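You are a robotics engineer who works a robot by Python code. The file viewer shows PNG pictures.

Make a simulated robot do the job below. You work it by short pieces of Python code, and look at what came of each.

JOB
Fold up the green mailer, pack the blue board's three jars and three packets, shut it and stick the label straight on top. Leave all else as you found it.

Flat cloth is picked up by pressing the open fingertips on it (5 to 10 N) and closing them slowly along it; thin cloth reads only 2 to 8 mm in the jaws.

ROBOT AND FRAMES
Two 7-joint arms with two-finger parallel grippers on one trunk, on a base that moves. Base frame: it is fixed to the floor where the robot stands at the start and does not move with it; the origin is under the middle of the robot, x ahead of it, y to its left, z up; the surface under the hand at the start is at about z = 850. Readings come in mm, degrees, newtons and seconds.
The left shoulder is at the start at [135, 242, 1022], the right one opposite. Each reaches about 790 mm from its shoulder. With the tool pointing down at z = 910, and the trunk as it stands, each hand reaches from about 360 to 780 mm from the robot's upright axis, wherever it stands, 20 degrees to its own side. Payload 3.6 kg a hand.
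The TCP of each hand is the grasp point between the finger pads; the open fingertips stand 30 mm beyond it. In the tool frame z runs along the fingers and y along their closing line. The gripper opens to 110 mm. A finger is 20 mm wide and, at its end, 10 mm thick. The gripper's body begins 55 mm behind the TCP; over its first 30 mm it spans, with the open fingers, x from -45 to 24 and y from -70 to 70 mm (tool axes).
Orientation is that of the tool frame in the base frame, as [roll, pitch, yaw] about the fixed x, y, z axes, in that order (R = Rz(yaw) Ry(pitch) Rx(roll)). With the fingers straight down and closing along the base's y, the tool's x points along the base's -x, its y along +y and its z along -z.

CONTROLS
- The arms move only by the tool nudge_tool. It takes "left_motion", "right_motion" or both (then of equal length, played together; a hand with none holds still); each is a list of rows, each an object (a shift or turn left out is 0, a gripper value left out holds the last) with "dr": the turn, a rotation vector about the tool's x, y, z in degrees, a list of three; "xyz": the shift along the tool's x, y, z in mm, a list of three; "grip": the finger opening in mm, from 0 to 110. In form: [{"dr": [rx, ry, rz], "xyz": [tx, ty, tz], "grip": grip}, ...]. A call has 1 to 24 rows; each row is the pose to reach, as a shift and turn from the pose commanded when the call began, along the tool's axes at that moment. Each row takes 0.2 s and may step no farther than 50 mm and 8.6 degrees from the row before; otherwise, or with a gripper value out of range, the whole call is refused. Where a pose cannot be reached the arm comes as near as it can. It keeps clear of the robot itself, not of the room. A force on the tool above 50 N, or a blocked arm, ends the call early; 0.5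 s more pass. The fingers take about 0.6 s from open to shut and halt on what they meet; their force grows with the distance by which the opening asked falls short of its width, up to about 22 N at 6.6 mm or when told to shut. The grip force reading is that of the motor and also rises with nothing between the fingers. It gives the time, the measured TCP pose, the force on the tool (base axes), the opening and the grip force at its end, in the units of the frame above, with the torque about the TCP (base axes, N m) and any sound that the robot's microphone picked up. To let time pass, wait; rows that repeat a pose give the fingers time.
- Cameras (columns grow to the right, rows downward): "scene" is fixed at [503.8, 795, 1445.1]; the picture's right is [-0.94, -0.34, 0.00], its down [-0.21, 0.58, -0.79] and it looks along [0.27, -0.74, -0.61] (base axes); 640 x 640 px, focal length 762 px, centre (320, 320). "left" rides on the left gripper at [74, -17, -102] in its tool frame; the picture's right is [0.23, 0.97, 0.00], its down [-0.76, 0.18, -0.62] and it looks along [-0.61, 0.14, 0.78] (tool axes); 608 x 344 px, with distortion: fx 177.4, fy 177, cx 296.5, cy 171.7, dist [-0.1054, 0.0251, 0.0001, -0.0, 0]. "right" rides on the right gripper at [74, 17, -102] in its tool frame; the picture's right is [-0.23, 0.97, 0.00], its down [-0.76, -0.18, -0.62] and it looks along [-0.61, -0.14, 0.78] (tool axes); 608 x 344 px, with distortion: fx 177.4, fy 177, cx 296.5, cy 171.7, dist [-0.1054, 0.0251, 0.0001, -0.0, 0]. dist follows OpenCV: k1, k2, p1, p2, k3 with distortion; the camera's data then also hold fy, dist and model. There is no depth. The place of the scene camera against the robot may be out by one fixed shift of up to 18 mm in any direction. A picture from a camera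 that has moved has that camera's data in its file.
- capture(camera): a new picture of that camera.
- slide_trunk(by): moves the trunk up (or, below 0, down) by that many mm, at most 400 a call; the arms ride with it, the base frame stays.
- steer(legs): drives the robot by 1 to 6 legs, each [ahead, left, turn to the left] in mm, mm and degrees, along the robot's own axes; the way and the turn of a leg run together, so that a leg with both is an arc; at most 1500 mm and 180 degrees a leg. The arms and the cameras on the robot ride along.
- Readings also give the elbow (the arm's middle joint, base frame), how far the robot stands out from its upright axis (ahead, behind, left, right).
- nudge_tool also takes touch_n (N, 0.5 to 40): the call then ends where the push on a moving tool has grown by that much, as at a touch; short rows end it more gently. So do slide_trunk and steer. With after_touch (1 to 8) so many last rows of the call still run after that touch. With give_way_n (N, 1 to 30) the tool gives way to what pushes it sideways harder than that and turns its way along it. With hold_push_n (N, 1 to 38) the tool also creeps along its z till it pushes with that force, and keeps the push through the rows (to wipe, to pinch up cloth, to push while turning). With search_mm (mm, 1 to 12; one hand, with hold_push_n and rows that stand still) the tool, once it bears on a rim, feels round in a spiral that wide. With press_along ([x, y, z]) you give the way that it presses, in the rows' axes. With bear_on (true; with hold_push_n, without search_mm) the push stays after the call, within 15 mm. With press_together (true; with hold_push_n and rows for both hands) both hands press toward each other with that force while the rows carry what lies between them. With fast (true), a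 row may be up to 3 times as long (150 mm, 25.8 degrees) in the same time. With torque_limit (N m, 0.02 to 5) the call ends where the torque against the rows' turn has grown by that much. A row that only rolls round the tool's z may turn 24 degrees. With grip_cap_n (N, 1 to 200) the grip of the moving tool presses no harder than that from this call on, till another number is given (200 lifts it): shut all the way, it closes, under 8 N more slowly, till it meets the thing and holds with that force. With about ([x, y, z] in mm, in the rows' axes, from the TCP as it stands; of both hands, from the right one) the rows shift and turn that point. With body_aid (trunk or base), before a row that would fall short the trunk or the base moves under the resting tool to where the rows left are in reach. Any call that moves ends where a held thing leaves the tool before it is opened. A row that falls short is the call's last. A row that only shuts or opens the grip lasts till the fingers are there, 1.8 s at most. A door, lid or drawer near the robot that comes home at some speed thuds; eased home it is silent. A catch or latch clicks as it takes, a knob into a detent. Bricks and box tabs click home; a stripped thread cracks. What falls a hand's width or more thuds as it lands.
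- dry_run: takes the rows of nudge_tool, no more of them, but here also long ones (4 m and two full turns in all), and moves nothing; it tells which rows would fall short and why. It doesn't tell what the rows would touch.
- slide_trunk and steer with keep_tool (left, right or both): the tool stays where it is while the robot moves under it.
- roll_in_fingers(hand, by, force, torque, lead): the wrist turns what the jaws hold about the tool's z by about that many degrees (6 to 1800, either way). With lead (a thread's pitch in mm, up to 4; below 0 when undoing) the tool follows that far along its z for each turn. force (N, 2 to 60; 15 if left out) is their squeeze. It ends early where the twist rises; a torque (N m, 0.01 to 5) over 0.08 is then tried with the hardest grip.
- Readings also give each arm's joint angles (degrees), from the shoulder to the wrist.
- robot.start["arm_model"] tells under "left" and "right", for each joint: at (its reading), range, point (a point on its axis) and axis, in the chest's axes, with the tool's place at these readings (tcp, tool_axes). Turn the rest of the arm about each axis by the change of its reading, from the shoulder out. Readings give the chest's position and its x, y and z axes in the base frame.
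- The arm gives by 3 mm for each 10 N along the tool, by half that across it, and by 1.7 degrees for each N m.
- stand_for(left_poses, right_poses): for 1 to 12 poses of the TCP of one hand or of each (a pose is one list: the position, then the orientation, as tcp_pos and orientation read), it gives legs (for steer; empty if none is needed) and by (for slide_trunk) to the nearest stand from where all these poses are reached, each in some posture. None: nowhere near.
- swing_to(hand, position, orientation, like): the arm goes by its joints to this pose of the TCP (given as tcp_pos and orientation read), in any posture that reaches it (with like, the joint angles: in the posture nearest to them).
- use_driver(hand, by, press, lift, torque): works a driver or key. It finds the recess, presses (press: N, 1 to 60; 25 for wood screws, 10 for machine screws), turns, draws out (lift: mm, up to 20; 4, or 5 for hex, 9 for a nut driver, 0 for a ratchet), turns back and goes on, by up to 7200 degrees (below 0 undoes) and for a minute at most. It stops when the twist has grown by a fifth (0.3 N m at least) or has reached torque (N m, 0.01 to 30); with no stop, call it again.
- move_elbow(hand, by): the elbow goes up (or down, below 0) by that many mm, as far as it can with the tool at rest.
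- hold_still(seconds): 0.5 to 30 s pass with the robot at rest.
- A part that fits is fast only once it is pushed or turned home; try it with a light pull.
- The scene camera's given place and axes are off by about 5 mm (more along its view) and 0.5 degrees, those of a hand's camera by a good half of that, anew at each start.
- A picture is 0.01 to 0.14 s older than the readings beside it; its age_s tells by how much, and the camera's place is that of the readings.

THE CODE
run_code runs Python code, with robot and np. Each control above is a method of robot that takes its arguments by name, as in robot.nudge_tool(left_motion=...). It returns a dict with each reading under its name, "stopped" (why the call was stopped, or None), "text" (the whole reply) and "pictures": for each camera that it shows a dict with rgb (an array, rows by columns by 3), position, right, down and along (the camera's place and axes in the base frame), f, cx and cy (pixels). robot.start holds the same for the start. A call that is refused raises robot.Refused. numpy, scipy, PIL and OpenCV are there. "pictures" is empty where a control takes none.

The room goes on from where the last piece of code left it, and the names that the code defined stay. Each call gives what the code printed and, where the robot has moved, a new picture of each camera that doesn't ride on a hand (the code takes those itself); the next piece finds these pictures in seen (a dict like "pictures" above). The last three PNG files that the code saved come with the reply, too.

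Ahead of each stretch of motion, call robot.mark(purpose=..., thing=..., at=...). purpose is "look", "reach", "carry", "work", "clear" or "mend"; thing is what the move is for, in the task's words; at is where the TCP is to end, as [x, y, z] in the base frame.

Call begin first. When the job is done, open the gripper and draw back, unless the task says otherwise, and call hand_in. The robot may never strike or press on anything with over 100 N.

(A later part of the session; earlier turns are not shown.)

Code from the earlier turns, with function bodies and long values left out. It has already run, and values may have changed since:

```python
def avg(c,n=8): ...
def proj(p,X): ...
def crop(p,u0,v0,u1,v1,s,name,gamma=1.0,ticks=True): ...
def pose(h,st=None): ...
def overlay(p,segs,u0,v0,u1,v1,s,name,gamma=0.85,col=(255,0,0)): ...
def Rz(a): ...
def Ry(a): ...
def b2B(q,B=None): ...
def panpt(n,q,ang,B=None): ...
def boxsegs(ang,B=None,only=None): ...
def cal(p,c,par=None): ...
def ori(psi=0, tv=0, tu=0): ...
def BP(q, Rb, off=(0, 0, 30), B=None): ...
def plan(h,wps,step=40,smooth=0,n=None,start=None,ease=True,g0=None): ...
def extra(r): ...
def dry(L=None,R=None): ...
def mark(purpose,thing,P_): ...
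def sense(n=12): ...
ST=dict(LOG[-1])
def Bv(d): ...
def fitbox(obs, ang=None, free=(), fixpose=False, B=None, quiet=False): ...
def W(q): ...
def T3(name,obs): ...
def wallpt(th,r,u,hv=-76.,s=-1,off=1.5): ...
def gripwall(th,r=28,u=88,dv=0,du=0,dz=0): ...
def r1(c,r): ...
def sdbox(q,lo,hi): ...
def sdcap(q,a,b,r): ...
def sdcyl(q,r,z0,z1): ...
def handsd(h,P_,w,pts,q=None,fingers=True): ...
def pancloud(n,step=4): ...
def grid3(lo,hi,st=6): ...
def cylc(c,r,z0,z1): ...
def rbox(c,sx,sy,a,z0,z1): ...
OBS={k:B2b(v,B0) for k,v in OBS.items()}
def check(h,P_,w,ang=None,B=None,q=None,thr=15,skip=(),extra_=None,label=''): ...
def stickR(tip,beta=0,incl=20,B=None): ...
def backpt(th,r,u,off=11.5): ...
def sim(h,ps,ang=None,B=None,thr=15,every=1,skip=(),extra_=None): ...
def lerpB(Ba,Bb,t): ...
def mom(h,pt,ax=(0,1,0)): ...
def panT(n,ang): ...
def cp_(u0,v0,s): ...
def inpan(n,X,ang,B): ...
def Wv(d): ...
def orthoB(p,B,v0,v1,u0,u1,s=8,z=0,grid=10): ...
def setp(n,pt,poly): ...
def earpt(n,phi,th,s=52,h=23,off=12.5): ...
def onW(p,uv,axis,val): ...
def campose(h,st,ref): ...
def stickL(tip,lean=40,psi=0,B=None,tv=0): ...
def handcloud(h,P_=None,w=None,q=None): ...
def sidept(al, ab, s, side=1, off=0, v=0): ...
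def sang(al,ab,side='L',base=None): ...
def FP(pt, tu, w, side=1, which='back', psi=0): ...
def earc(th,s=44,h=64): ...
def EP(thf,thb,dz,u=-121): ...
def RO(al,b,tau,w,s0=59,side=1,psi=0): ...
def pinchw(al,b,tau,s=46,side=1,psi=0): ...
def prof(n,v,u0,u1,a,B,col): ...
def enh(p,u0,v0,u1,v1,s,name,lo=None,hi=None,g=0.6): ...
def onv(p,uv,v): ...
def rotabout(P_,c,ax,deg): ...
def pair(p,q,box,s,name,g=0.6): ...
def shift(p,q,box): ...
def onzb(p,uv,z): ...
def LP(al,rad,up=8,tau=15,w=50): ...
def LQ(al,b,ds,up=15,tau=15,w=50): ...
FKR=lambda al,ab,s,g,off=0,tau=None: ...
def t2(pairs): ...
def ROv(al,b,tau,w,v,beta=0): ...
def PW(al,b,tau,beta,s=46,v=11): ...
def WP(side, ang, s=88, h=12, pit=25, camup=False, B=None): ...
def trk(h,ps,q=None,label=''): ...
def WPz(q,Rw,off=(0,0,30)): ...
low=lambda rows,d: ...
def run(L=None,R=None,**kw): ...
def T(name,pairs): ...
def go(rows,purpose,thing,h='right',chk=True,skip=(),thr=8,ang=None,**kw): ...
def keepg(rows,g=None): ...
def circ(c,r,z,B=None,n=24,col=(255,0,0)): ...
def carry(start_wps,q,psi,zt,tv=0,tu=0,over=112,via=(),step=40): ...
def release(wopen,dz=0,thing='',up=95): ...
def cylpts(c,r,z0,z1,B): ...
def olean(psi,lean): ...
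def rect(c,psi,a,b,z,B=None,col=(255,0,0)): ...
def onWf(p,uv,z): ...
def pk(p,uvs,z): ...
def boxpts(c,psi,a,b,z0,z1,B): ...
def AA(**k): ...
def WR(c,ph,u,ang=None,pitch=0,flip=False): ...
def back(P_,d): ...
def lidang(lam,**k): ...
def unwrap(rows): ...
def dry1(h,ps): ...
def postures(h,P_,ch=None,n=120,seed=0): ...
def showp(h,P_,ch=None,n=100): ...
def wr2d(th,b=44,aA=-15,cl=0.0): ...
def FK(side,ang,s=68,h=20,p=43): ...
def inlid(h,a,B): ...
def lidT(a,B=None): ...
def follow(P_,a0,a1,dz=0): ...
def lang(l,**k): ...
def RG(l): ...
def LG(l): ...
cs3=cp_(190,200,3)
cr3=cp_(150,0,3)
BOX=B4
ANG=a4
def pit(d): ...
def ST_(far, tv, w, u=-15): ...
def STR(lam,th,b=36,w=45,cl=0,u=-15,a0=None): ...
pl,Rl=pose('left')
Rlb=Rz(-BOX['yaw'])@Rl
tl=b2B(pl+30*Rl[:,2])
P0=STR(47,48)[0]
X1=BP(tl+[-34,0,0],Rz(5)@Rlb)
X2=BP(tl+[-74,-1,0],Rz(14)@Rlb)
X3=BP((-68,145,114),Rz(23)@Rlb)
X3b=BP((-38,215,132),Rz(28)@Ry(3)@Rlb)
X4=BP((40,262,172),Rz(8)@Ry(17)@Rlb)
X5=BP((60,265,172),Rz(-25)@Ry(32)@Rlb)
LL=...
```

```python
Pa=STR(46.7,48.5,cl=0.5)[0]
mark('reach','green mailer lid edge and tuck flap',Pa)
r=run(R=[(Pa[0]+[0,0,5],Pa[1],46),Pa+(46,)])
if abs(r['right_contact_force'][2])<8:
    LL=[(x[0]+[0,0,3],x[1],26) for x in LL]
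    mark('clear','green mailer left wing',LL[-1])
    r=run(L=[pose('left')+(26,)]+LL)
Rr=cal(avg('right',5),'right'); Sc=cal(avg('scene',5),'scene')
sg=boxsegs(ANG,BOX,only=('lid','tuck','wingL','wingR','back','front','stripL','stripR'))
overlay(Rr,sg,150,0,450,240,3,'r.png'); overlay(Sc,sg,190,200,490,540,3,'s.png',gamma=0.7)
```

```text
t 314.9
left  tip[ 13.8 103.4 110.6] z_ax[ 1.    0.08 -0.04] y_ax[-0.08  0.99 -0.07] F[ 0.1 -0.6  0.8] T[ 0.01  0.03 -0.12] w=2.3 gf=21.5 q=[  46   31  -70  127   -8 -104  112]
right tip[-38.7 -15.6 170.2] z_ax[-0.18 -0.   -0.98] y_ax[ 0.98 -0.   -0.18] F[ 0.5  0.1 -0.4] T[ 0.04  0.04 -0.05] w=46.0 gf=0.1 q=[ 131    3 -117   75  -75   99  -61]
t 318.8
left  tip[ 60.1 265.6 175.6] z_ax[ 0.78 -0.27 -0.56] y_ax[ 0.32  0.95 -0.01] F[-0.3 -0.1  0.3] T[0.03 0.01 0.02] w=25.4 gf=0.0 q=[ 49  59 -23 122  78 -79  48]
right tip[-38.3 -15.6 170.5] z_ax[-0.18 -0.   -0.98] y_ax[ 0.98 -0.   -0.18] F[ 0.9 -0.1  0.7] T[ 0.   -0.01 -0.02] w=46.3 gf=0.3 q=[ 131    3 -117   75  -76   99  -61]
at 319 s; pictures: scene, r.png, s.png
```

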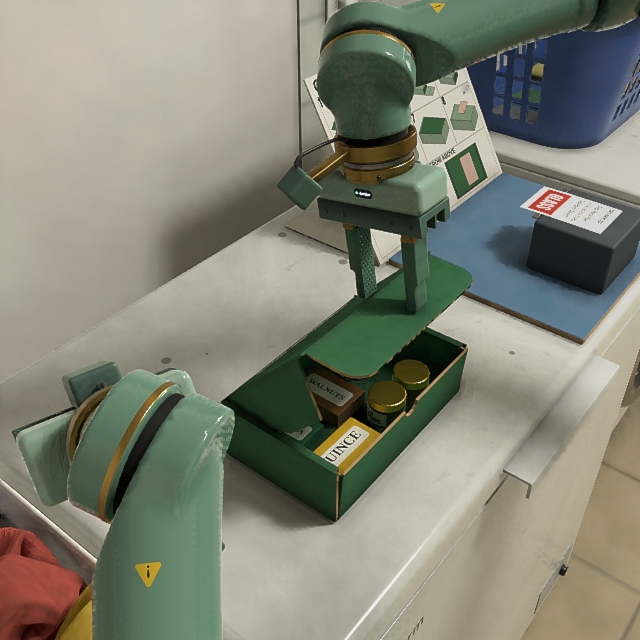

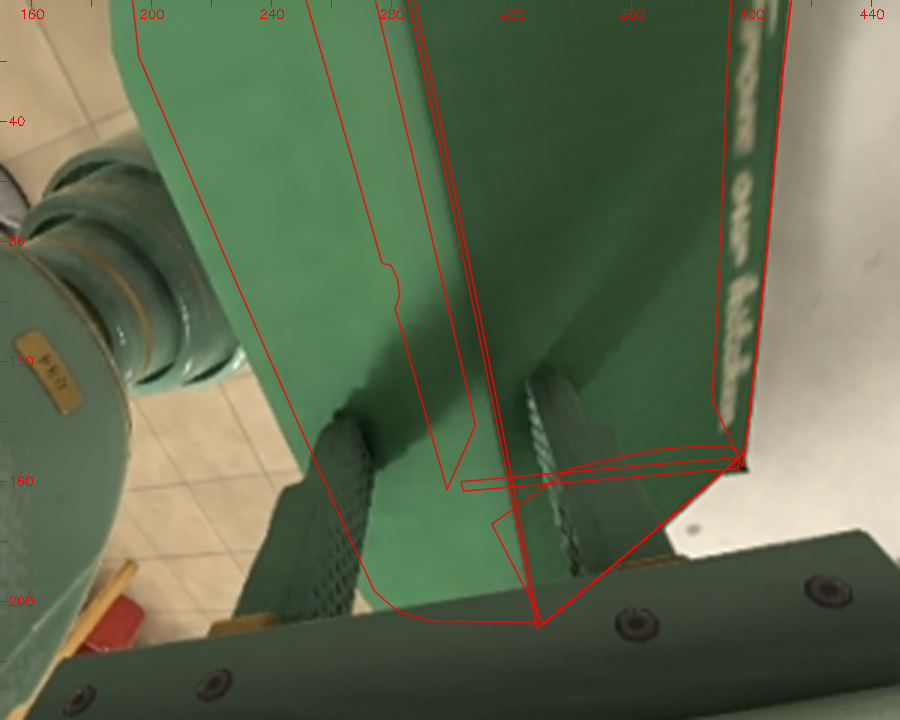

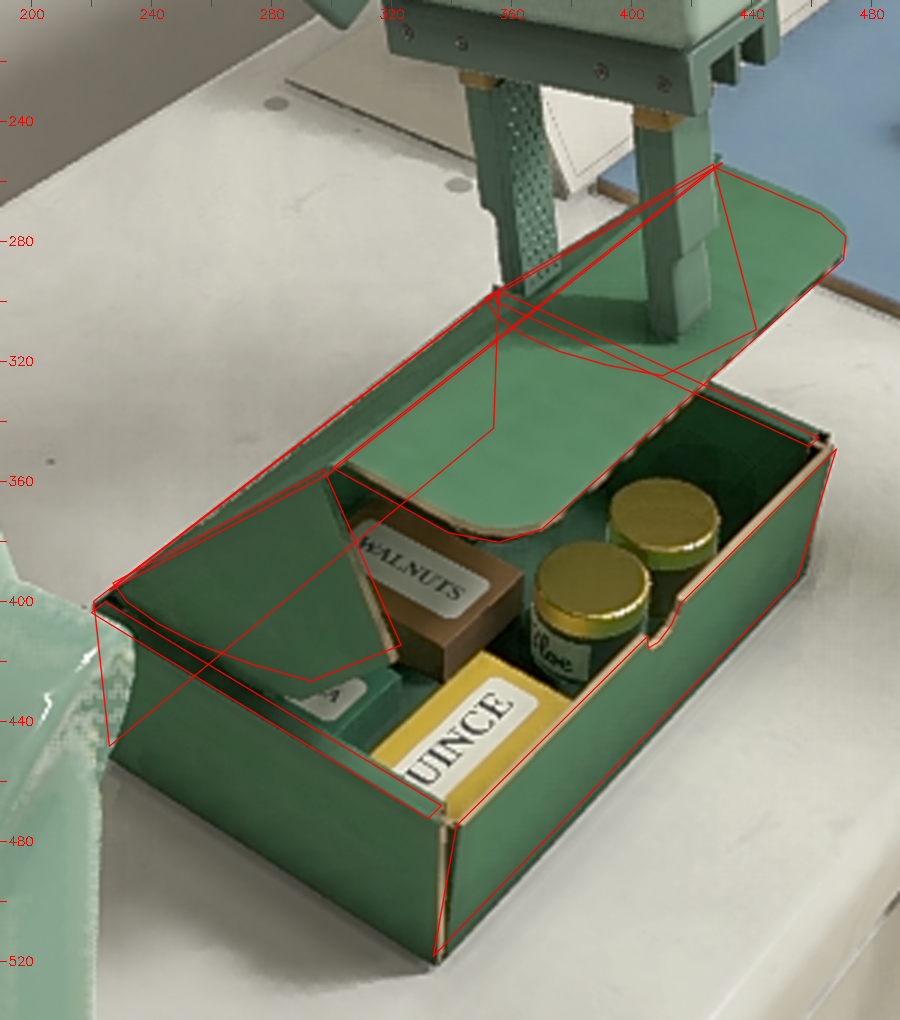

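```python
seq=((46,55),(44.5,63),(42.5,71),(40,80),(37,88),(33.5,96),(30,101),(27,103),(24,103),(21,102))
rows=keepg([STR(l,t)[0] for l,t in seq]); rows=[(x[0]+Bv([-1,0,0]),x[1],None) for x in rows]
dry(R=rows)
mark('work','green mailer lid and tuck flap',rows[-1]); r=run(R=rows[:8])
Rr=cal(avg('right',5),'right'); Sc=cal(avg('scene',5),'scene'); Lc=cal(avg('left',5),'left')
a1=AA(back=90,lid=63,tuck=103,wingL=90,wingR=90)
sg=boxsegs(a1,BOX,only=('lid','tuck','wingL','back','front','stripL','stripR'))
overlay(Rr,sg,150,0,450,240,3,'r.png'); overlay(Sc,sg,190,200,490,540,3,'s.png',gamma=0.7)
```

```text
DRY: every row is in reach
t 320.9
left  tip[ 59.7 265.5 175.6] z_ax[ 0.78 -0.27 -0.56] y_ax[ 0.32  0.95 -0.01] F[ 0.4 -0.7  1.1] T[-0.01  0.01  0.  ] w=25.4 gf=0.1 q=[ 49  59 -23 122  77 -79  48]
right tip[-43.7 -13.4 108.2] z_ax[ 0.41 -0.   -0.91] y_ax[0.91 0.   0.41] F[-1.5  0.7  3.1] T[0.03 0.06 0.04] w=46.8 gf=1.6 q=[ 138    4 -123  110 -106   66   -6]
at 321 s; pictures: scene, r.png, s.png
```

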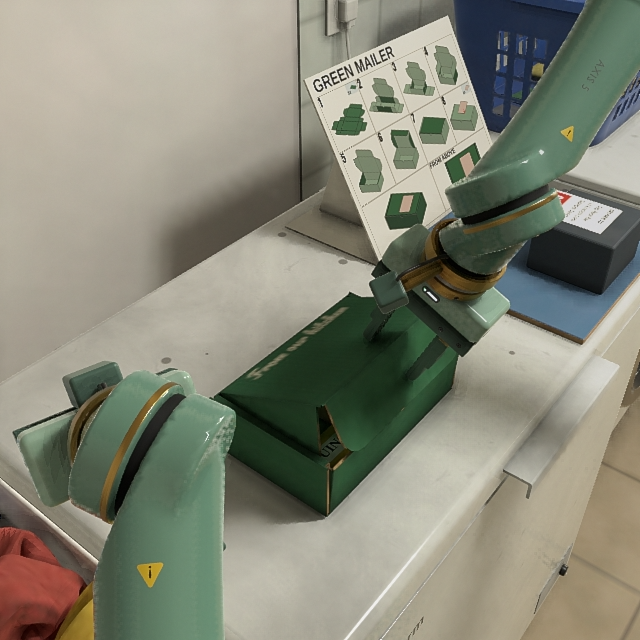

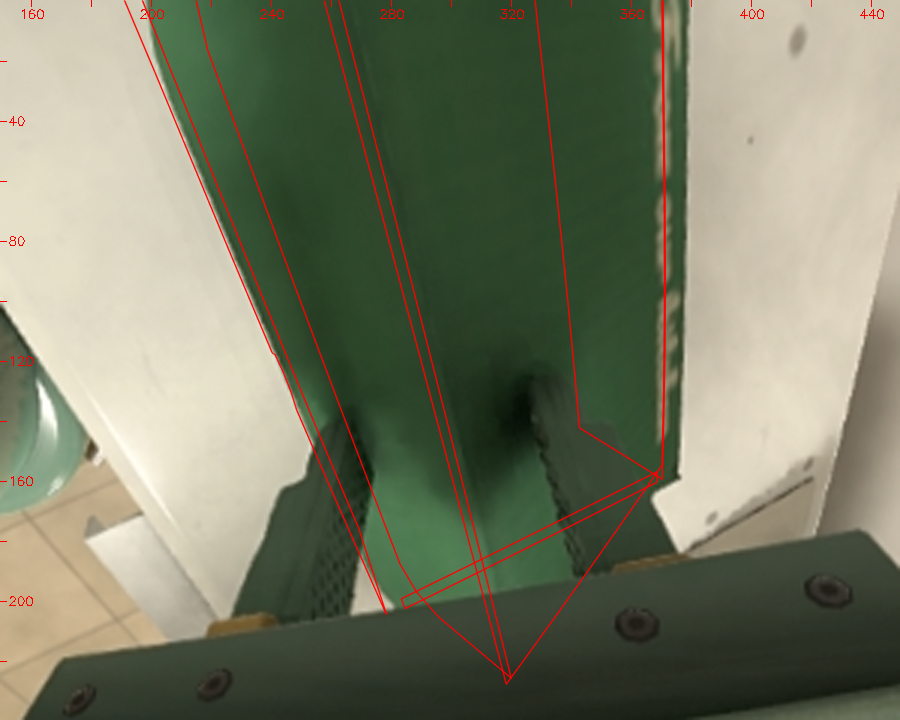

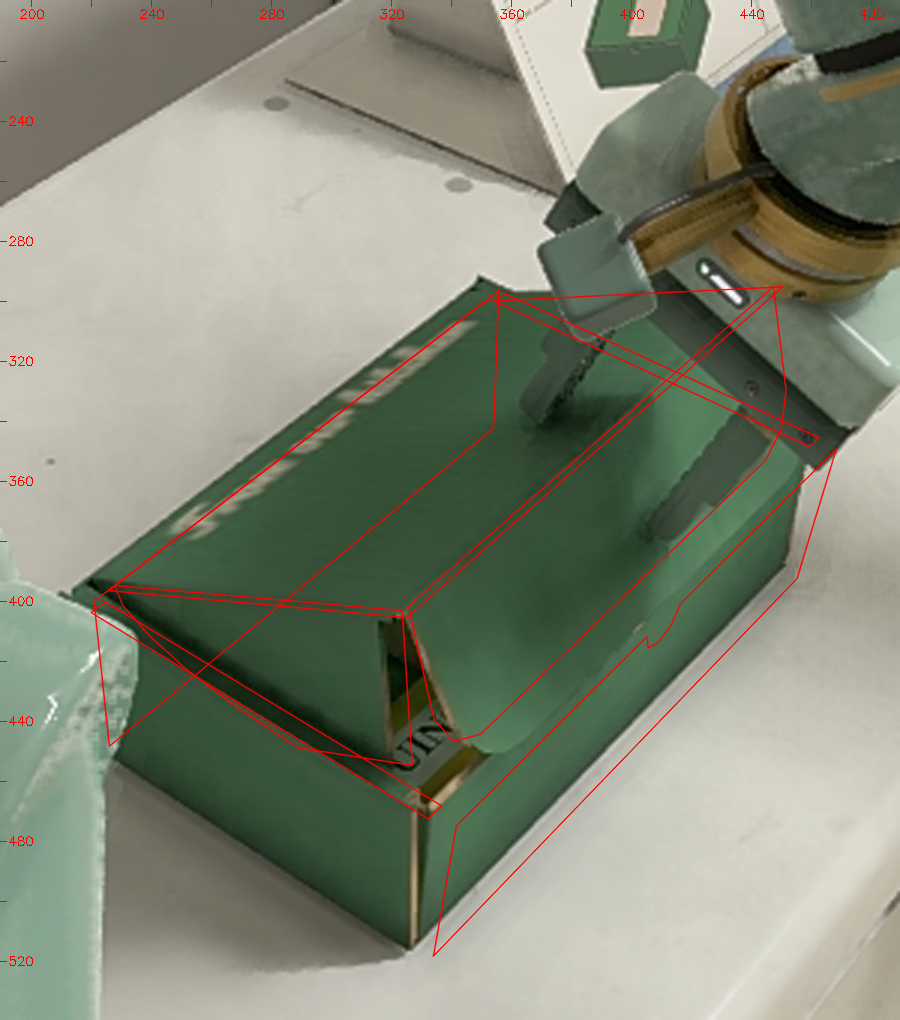

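```python
enh(Sc,300,370,430,470,8,'s.png',g=0.55); crop(Lc,300,0,608,260,3.5,'l.png',gamma=0.6); enh(Rr,150,0,330,215,5,'r.png',g=0.6)
```

```text
at 321 s; pictures: s.png, l.png, r.png
```

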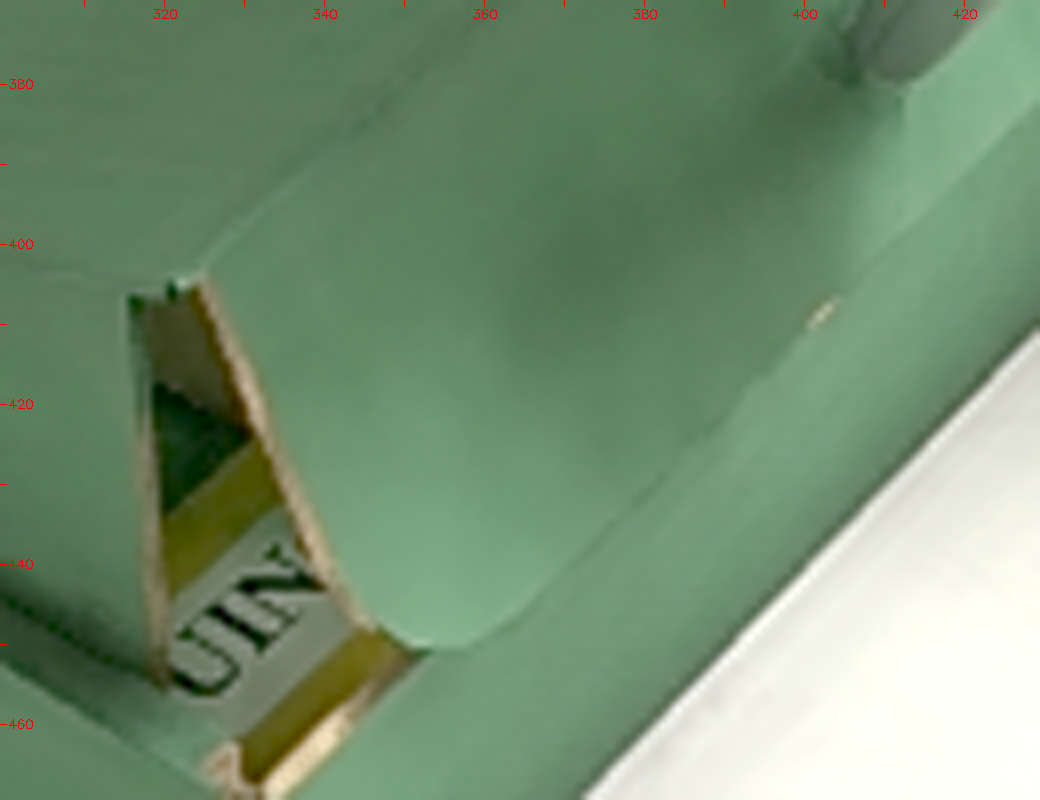

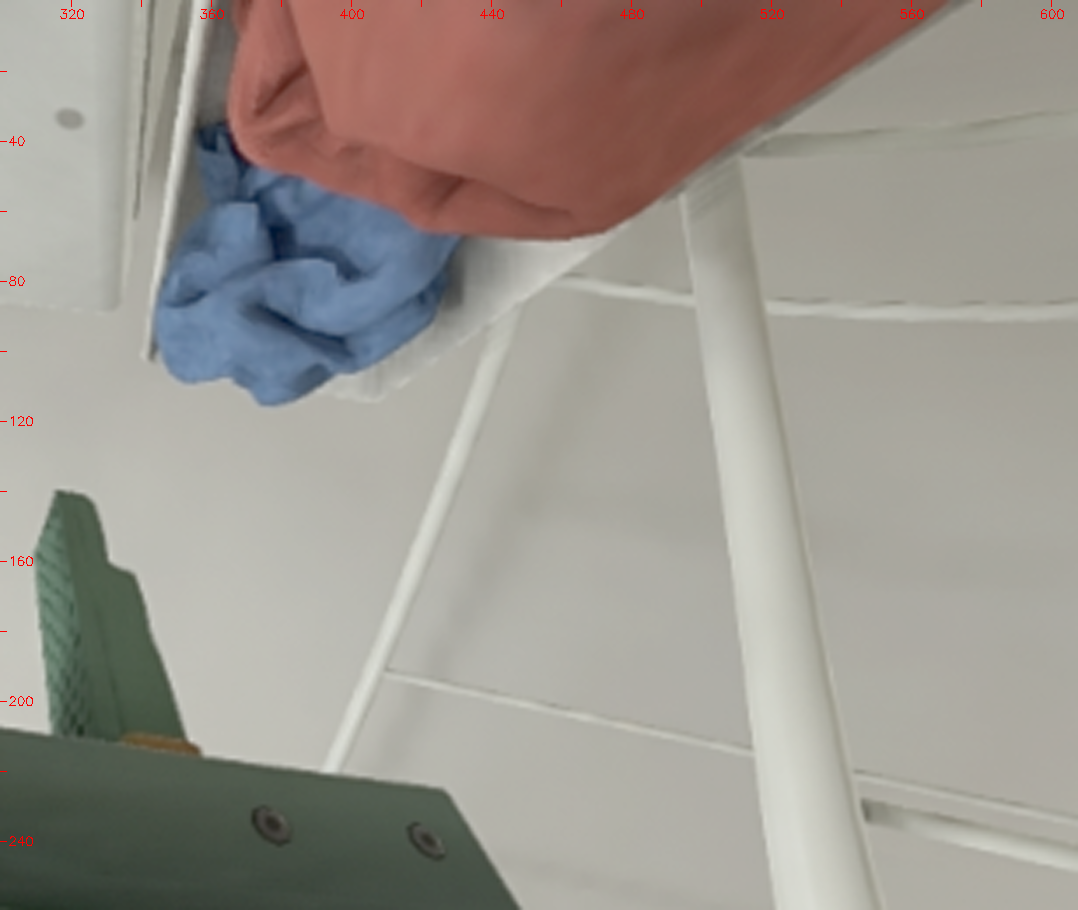

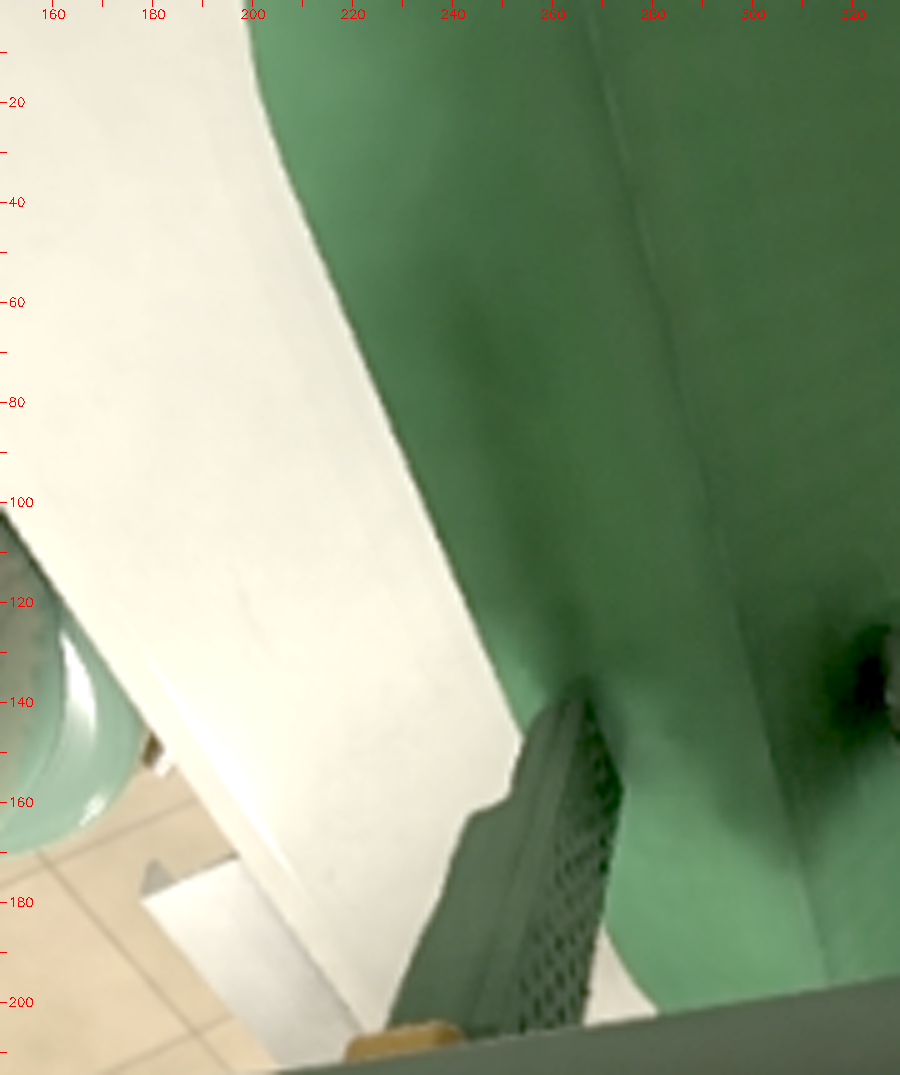

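```python
obs=[(Sc,'base',(-75.7,116.7,-2),cs3(413,950)),(Sc,'outR',(75.7,-184.7,-2.3),cs3(478,277)),(Sc,'outL',(75.7,184.7,-2.3),cs3(59,594)),(Sc,'base',(-75.7,-116.7,-2),cs3(787,564)),(Sc,'front',(-142.2,113,-1),(332.5,468)),
(Sc,'lid',(286,105.3,-1),(321,405.3)),(Sc,'tuck',(286,100,-2.3),(325.3,403.5)),(Sc,'wingL',(258.8,163.6,-2.3),(318.8,455.5)),(Rr,'outR',(75.7,-184.7,-2.3),cr3(681,479))]
B5,a5=fitbox(obs,ang=AA(back=90,lid=63,tuck=88,wingL=89),free=('back','lid','front'))
print(b2B(np.array([B5['x'],B5['y'],B5['z']])))
def linefit_angle(n,edge,pics,a,B,rng):
    best=[]
    for t in rng:
        a_=dict(a); a_[n]=t; e=[]
        for p_,uvs in pics:
            P_=proj(p_,panpt(n,np.linspace(edge[0],edge[1],200),a_,B))
            e+=[np.min(np.linalg.norm(P_-uv,axis=1)) for uv in uvs]
        best.append((round(float(np.mean(e)),2),t))
    return sorted(best)[:3]
print(linefit_angle('tuck',((347,-84,-2.3),(347,84,-2.3)),[(Sc,[(380,429.5),(370,440),(404,407.5)])],a5,B5,range(65,110)))
print(linefit_angle('tuck',((347,-84,-2.3),(347,84,-2.3)),[(Rr,[(219,60),(236,100),(252,142)])],a5,B5,range(65,110)))
print(linefit_angle('tuck',((286,100,-2.3),(328,100,-2.3)),[(Sc,[(332.5,420),(338.5,434)])],a5,B5,range(65,110)))
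for t in(80,85,90): print(t,b2B(panpt('tuck',(347,0,-2.3),dict(a5,tuck=t),B5),B5).round(1))
print('wall top',b2B(panpt('front',(-142.2,50,0),a5,B5),B5).round(1),b2B(panpt('front',(-142.2,50,-2.3),a5,B5),B5).round(1))
p,R=pose('right'); w=ST['right_width']
print('near',b2B(p+R@[0,-w/2,30],B5).round(1),'far',b2B(p+R@[0,w/2,30],B5).round(1),'ridge',b2B(panpt('lid',(286,-15,-2.3),a5,B5),B5).round(1))
print(W(np.array(ST['left_elbow'])))
```

```text
{'x': 679.8, 'y': 229.1, 'yaw': -18.8, 'z': 852.6} {'back': 91.7, 'lid': 63.9, 'front': 85.5} res [ 0.   0.7 -0.2 -0.8  0.3 -1.3  0.4  0.4  0.2 -0.3 -0.   0.5 -0.  -1.3 -0.1  0.6  0.2 -1.4]
[10.22 -1.18  0.  ]
[(0.53, 85), (0.66, 86), (0.67, 84)]
[(0.64, 86), (0.95, 85), (1.48, 87)]
[(0.15, 88), (0.19, 87), (0.47, 89)]
80 [-93.5   0.   77.7]
85 [-89.    0.   74.8]
90 [-84.3  -0.   72.3]
wall top [-77.4  50.   67.2] [-79.7  50.   67. ]
near [-75.2 -12.2  98.6] far [-32.6 -12.1 117.8] ridge [-57.9 -15.  128.3]
[-349.5  500.3  171.6]
at 321 s; pictures: none, as the robot has not moved
```

```python
BOX=B5; ANG=dict(a5,tuck=86,wingL=89.5,wingR=89.5)
def oL(yaw,pitch):
    # left hand, camera below: pointing at azimuth yaw (0 = +v), pitched down
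    z=np.array([np.cos(np.radians(pitch)),0,-np.sin(np.radians(pitch))]); y=np.array([0,1.,0]); x=np.cross(y,z)
    return Rz(yaw)@np.c_[x,y,z]
print((Rz(-BOX['yaw'])@pose('left')[1]).round(2)); print(oL(-19,34).round(2))
BS=BP((96,5,52),oL(-88,52))
wps=[BP((105,130,150),oL(-62,45)),BP((104,40,100),oL(-88,52)),BP((99,8,56),oL(-88,52)),BS]
LL=keepg(plan('left',wps,step=40,smooth=8))
print(len(LL))
sim('left',LL,ang=ANG,thr=18,extra_={'right':handcloud('right')})
dry1('left',[x[:2] for x in LL]); trk('left',[pose('left')]+wps)
```

```text
[[-0.54  0.32  0.78]
 [ 0.17  0.95 -0.27]
 [-0.83 -0.01 -0.56]]
[[-0.53  0.33  0.78]
 [ 0.18  0.95 -0.27]
 [-0.83  0.   -0.56]]
12
l0 e=0 
l1 e=0 
l2 e=0 
l3 e=0 
l4 e=0 
l5 e=0 
l6 e=0 
l7 e=0 
l8 e=0 
l9 e=0 
l10 e=0 lid/fing:6 back/fing:7
l11 e=0 back/fing:-2 lid/fing:-1 lid/body:16
every row is in reach

  e 0 [ 72  33 -38  84 109 -95   1] wrist [  8. 282. 306.] elbow [-226.  395.  180.]
  e 0 [  80   15  -44   58  116 -107  -21] wrist [ 76. 190. 273.] elbow [-182.  299.  197.]
  e 0 [  75   11  -45   57  109 -101  -25] wrist [ 71. 158. 229.] elbow [-186.  280.  174.]
  e 0 [  75   11  -45   58  109 -100  -24] wrist [ 68. 155. 225.] elbow [-188.  280.  171.]
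at 321 s; pictures: scene
```

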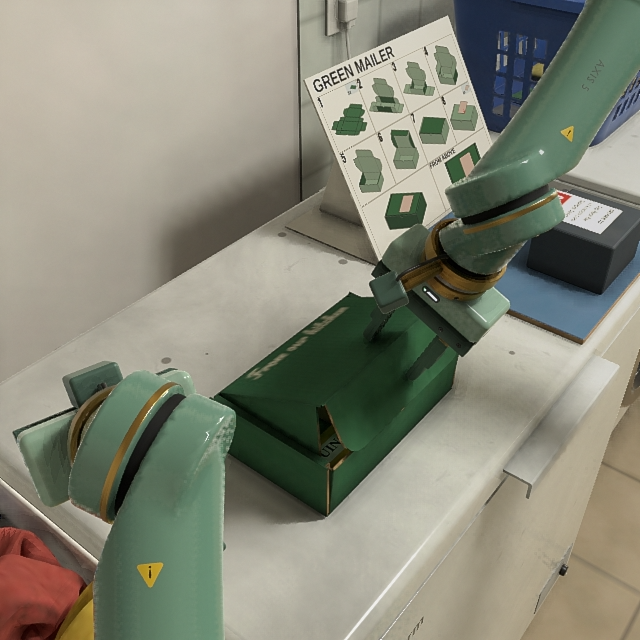

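```python
BS=BP((100.5,-20,53),oL(-90,52))
wps=[BP((108,120,150),oL(-62,45)),BP((110,15,100),oL(-88,52)),BP((107,-18,57),oL(-90,52))]
LL=keepg(plan('left',wps,step=42,smooth=8)+[BS])
sim('left',LL[-3:],ang=ANG,thr=18,extra_={'right':handcloud('right')})
mark('reach','back wall of the green mailer, to steady it',BS); r=run(L=LL)
def STR(lam,th,b=36,d=27,u=-13,bk=91.7):
    a=AA(back=bk,lid=180-bk-lam,tuck=th)
    F_=b2B(panpt('lid',(286-d,u,-2.3),a)); N_=b2B(panpt('tuck',(286+b,u,-2.3),a)); e=F_-N_
    tv=-np.degrees(np.arctan2(e[2],e[0])); ww=np.hypot(e[0],e[2])
    return BP((F_+N_)/2,ori(-90,tv,0))+(round(float(ww),1),),tv,F_,N_,b2B(panpt('tuck',(347,0,-2.3),a))
for l,t,d in((24.4,86,28),(26.5,92,30),(27,98,32),(26.5,104,34),(23,104,34),(20,103,34)):
    s_=STR(l,t,b=35,d=d); print(l,t,s_[0][2],round(s_[1],1),s_[2].round(1),s_[3].round(1),s_[4].round(1))
```

```text
l0 e=0 lid/fing:14 back/fing:15
l1 e=0 back/fing:9 lid/fing:9
l2 e=0 back/fing:2 lid/fing:2
t 323.8
left  tip[100.8 -20.5  54.6] z_ax[ 0.01 -0.62 -0.78] y_ax[ 1.   -0.    0.01] F[ 4.3 -0.4  4.3] T[-0.03  0.01  0.09] w=24.6 gf=0.0 q=[ 77   7 -46  52 109 -99 -27]
right tip[-54.3 -13.3 107.4] z_ax[ 0.41 -0.   -0.91] y_ax[ 0.91 -0.    0.41] F[-3.3 -0.6  1.8] T[-0.    0.1   0.04] w=46.3 gf=0.5 q=[ 138    4 -123  110 -106   66   -6]
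24.4 86 47.5 -24.4 [-32.4 -13.  116.7] [-75.7 -13.   97.1] [-88.1   0.   74.3]
26.5 92 46.6 -23.9 [-28.8 -13.  119.6] [-71.4 -13.  100.7] [-82.1   0.   77.1]
27 98 45.4 -24.9 [-26.5 -13.  119.6] [-67.7 -13.  100.5] [-76.2   0.   75.9]
26.5 104 43.9 -26.5 [-25.2 -13.  117.8] [-64.5 -13.   98.2] [-70.1  -0.   72.8]
23 104 43.9 -30.0 [-28.  -13.  111.9] [-66.  -13.   89.9] [-70.1   0.   64.2]
20 103 44.4 -32.5 [-30.1 -13.  106.6] [-67.6 -13.   82.7] [-70.7  -0.   56.9]
at 324 s; pictures: scene
```

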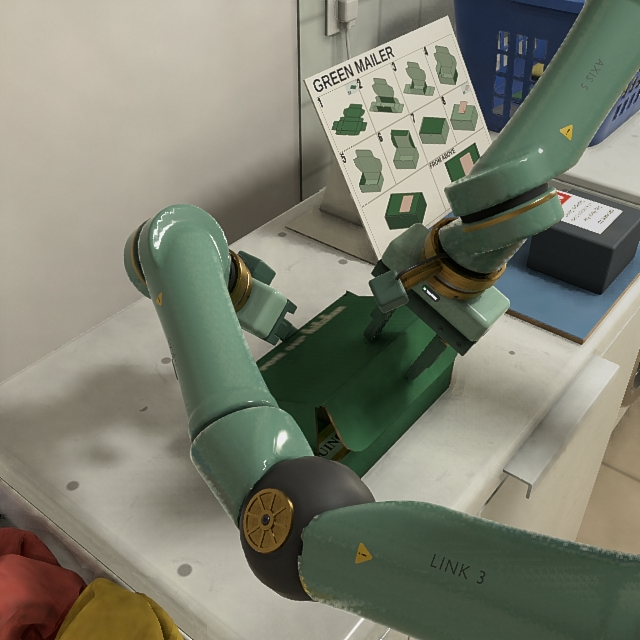

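```python
def NP(l,t,d,b=35,w=46.5):
    s_=STR(l,t,b=b,d=d); return BP(s_[3],ori(-90,s_[1],0),off=(0,-w/2,30))+(None,)
rows=[NP(26.3,91,30),NP(27,98,33),NP(26.3,104,36)]
mark('work','green mailer tuck flap',rows[-1]); r=run(R=rows)
Rr=cal(avg('right',5),'right'); Sc=cal(avg('scene',5),'scene')
a1=AA(lid=180-91.7-26.3,tuck=104)
sg=boxsegs(a1,BOX,only=('lid','tuck','wingL','front','stripL'))
overlay(Sc,sg,290,340,470,480,6,'s.png',gamma=0.6); overlay(Rr,sg,150,0,400,215,4,'r.png',gamma=0.6)
```

```text
t 324.7
left  tip[100.7 -20.6  54.6] z_ax[ 0.   -0.62 -0.78] y_ax[1.   0.   0.01] F[ 5.2 -1.1  4.8] T[-0.05  0.02  0.09] w=24.6 gf=0.1 q=[ 77   7 -46  52 109 -99 -27]
right tip[-45.3 -11.6 108.9] z_ax[ 0.41 -0.   -0.91] y_ax[ 0.91 -0.    0.41] F[-5.2 -0.8  2.1] T[-0.06  0.18 -0.02] w=46.5 gf=1.8 q=[ 137    4 -123  108 -106   65   -7]
at 325 s; pictures: scene, s.png, r.png
```

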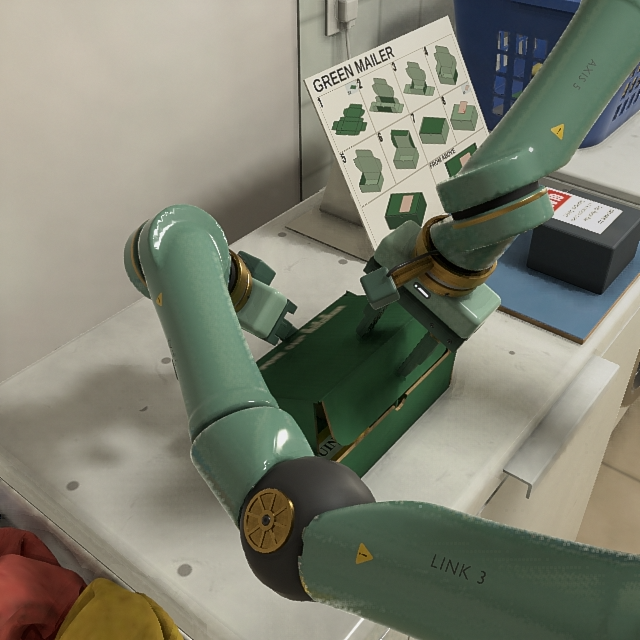

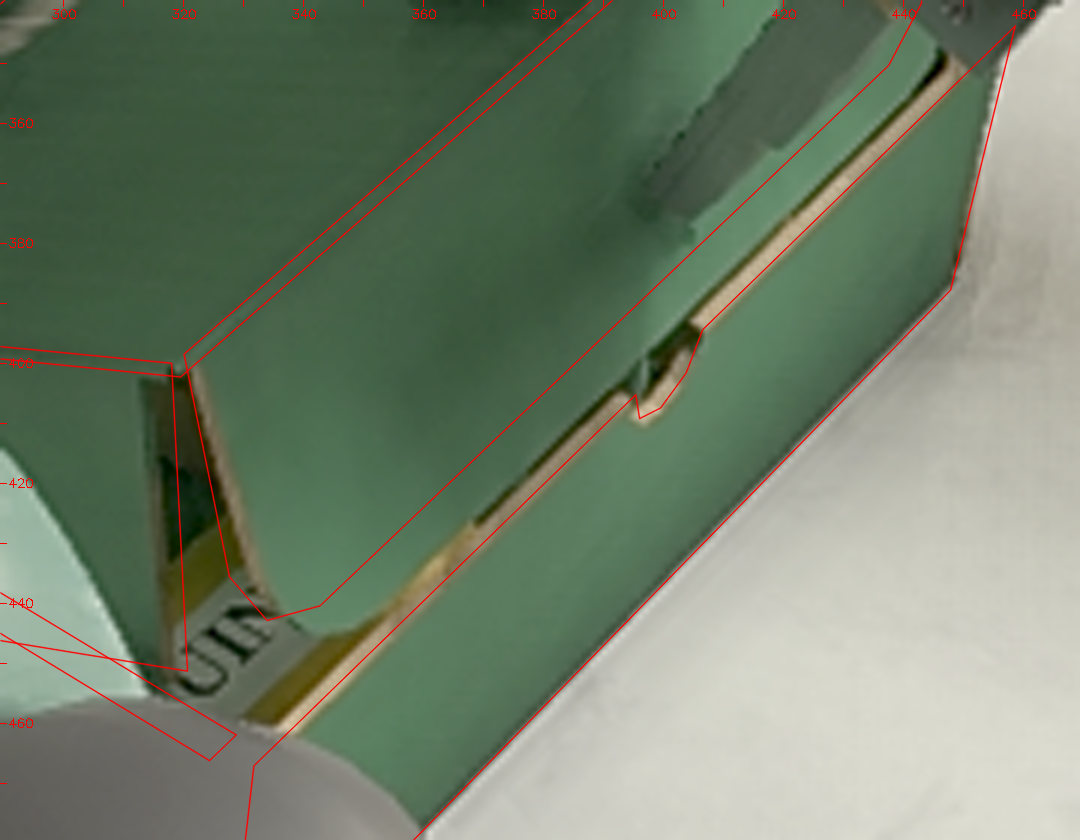

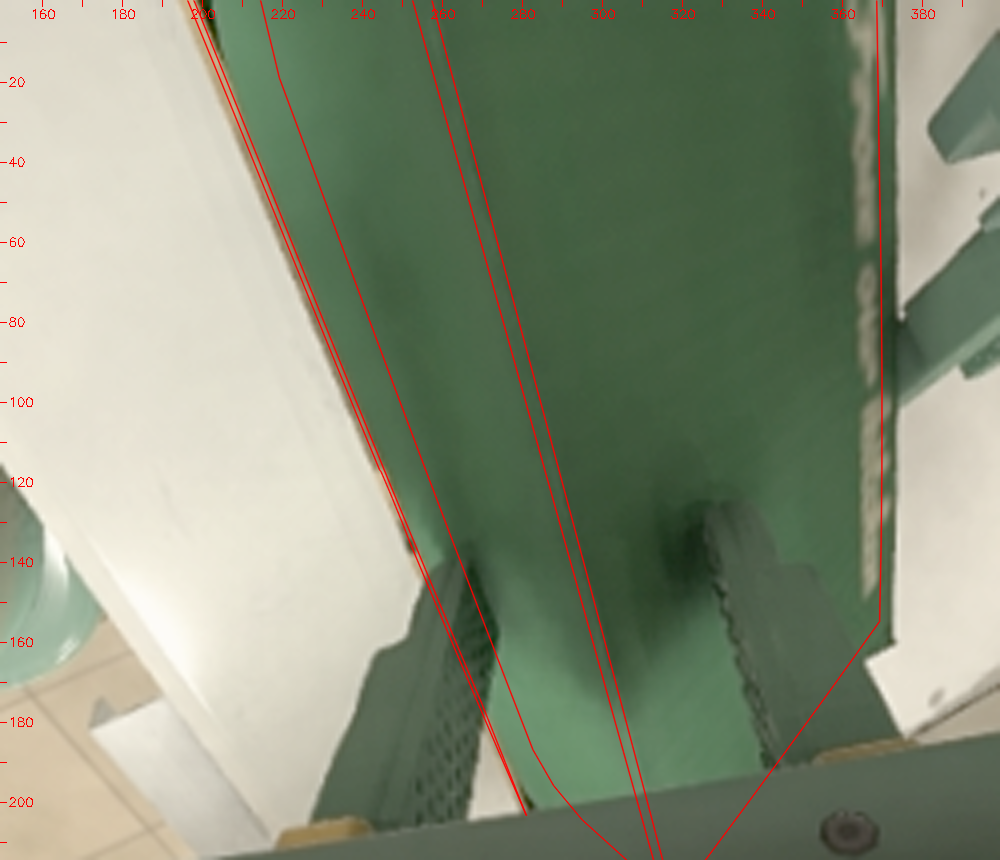

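```python
p,R=pose('right'); w=ST['right_width']; n0=b2B(p+R@[0,-w/2,30]); print(n0)
def NQ(n,tv,w=46.5): return BP(n,ori(-90,tv,0),off=(0,-w/2,30))+(None,)
rows=[NQ(n0+[3.8,0,-1.5],-26),NQ(n0+[3.6,0,-7],-29),NQ(n0+[2.4,0,-13],-32),NQ(n0+[1.2,0,-17],-34)]
r=run(R=rows)
Rr=cal(avg('right',5),'right'); Sc=cal(avg('scene',5),'scene')
a1=AA(lid=180-91.7-19.5,tuck=102)
sg=boxsegs(a1,BOX,only=('lid','tuck','front','stripL'))
overlay(Sc,sg,290,340,470,480,6,'s.png',gamma=0.6); enh(Rr,150,0,400,215,4,'r.png',g=0.6)
```

```text
[-66.45 -11.58  99.32]
t 325.8
left  tip[100.9 -20.5  54.5] z_ax[ 0.01 -0.62 -0.79] y_ax[1.   0.   0.01] F[4.1 0.  3.3] T[-0.02  0.    0.01] w=24.6 gf=0.0 q=[  77    7  -46   53  109 -100  -27]
right tip[-44.8 -11.9  93.8] z_ax[ 0.56  0.   -0.83] y_ax[0.83 0.   0.56] F[-2.7  0.9  1.6] T[0.03 0.05 0.01] w=47.2 gf=2.2 q=[ 140   -1 -127  115 -121   64   11]
at 326 s; pictures: scene, s.png, r.png
```

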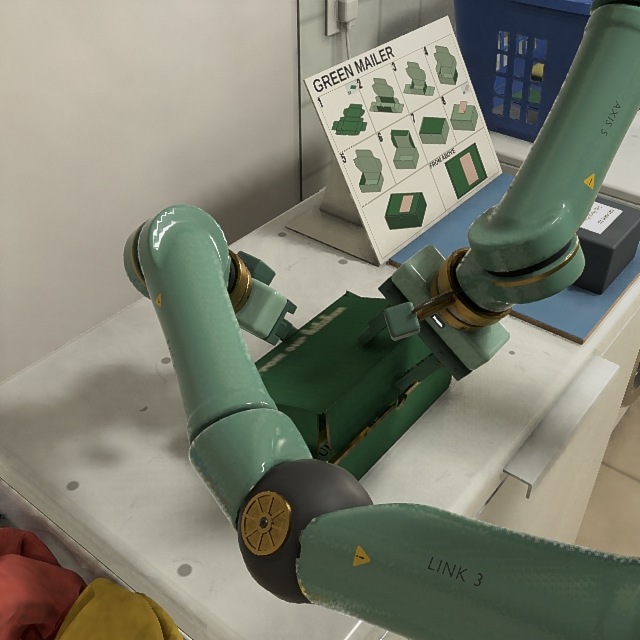

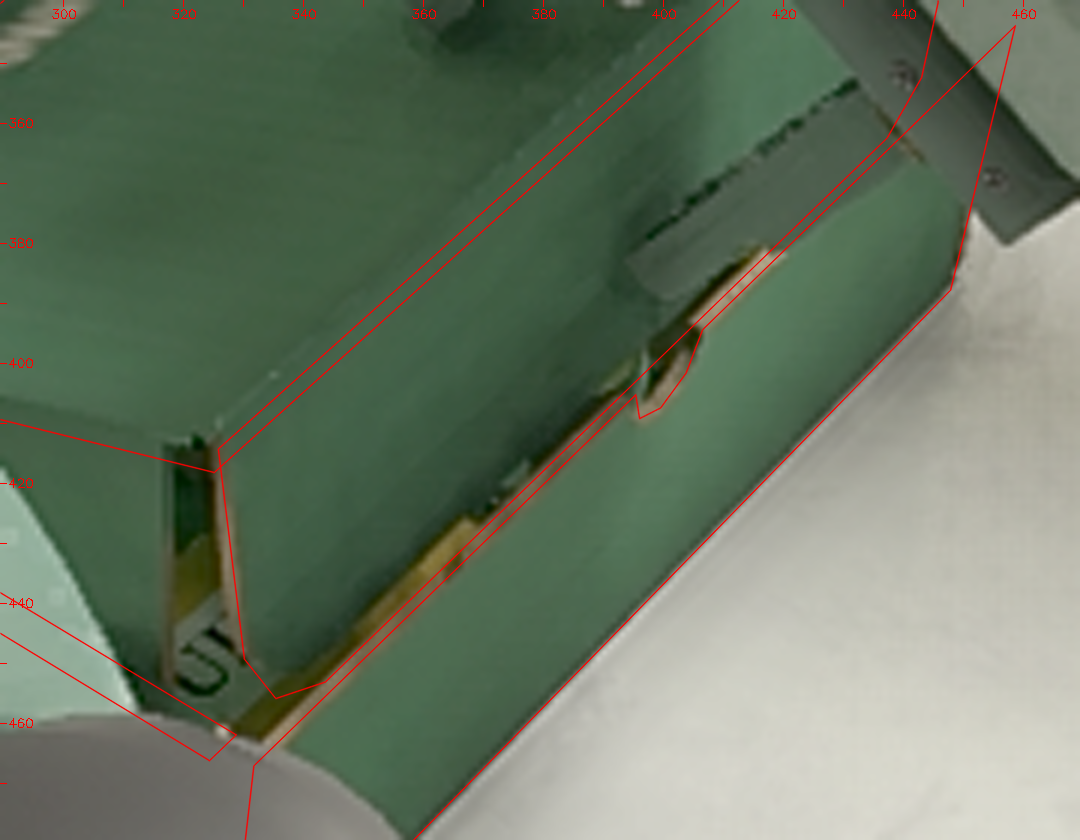

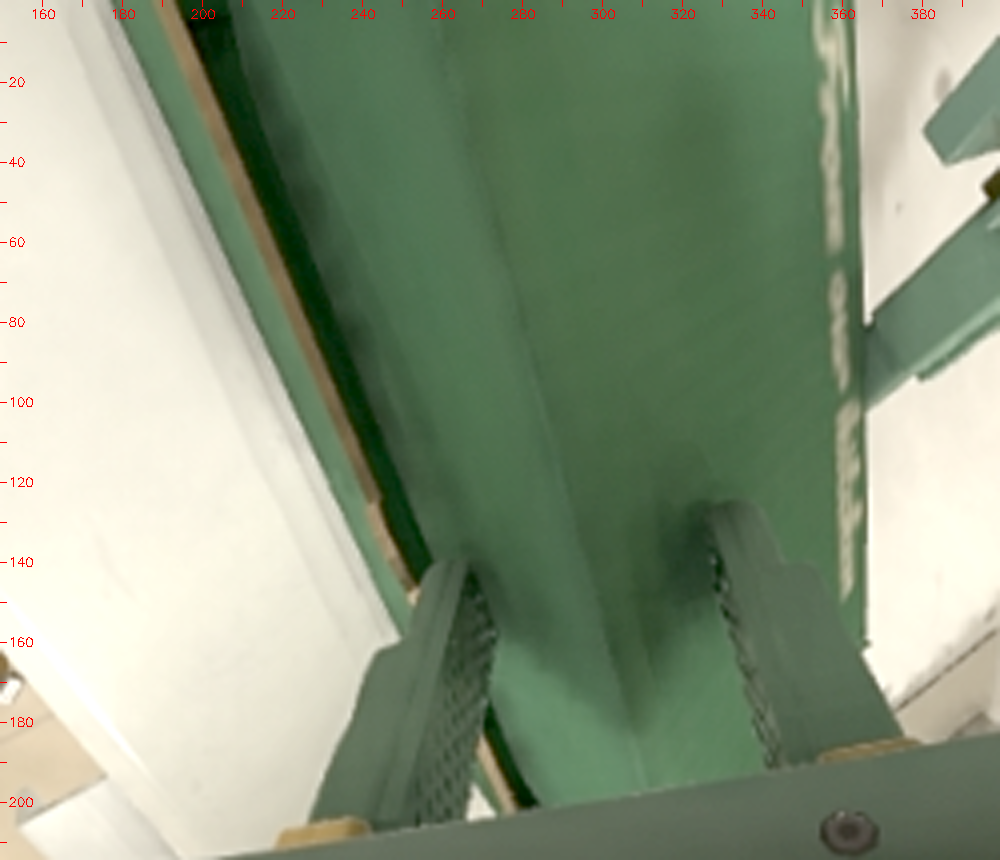

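```python
p,R=pose('right'); w=ST['right_width']; f0=b2B(p+R@[0,w/2,30]); print(f0)
def FQ(v,z,tv,w=46.5): return BP((v,f0[1],z),ori(-90,tv,0),off=(0,w/2,30))+(None,)
RR=[FQ(*x) for x in((-26,104,-26),(-27,100,-18),(-28,95,-10),(-29,89,-2),(-30,82,4),(-31,76,8),(-31.5,72.5,8),(-31.5,70.5,8))]
pl,Rl=pose('left')
LL=[(pl,Rl,None)]*3+keepg(plan('left',[BP((108,-8,68),oL(-90,52)),BP((104,70,130),oL(-90,52)),BP((70,235,135),oL(-88,50))],step=44,smooth=8))
print(len(LL)); RR+= [RR[-1]]*(len(LL)-len(RR))
sim('left',LL[3:],ang=ANG,thr=12)
dry(L=LL,R=RR)
mark('work','green mailer lid',RR[-1]); r=run(L=LL,R=RR); print(r.get('right_mean force'))
Rr=cal(avg('right',5),'right'); Sc=cal(avg('scene',5),'scene'); Lc=cal(avg('left',5),'left')
a1=AA(back=90,lid=90,tuck=85)
sg=boxsegs(a1,BOX,only=('lid','front','stripL','stripR'))
overlay(Sc,sg,190,250,490,540,3.5,'s.png',gamma=0.6); enh(Rr,150,0,450,215,3.5,'r.png',g=0.6); crop(Lc,60,0,360,200,3.5,'l.png',gamma=0.6)
```

```text
[-25.27 -11.87 107.1 ]
11
l0 e=0 
l1 e=0 
l2 e=0 
l3 e=0 
l4 e=0 
l5 e=0 
l6 e=0 
l7 e=0 
DRY: every row is in reach
  >> stopped in row 4 (right hand): the held thing left the tool; the commanded pose is now the measured one ['stopped in row 4 (right hand): the held thing left the tool; the commanded pose is now the measured one']
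t 326.9
left  tip[100.5 -20.1  55.1] z_ax[ 0.01 -0.62 -0.79] y_ax[1.   0.   0.01] F[-0.4  0.4  0.2] T[0.02 0.03 0.  ] w=25.6 gf=0.2 q=[  78    7  -46   53  109 -100  -27]
right tip[-48.  -12.9  94.2] z_ax[ 0.33 -0.   -0.95] y_ax[0.95 0.   0.33] F[0.4 0.3 0. ] T[-0.01  0.01  0.01] w=46.1 gf=0.0 q=[ 136    3 -124  105  -98   64  -13]
None
at 327 s; pictures: scene, s.png, r.png, l.png
```

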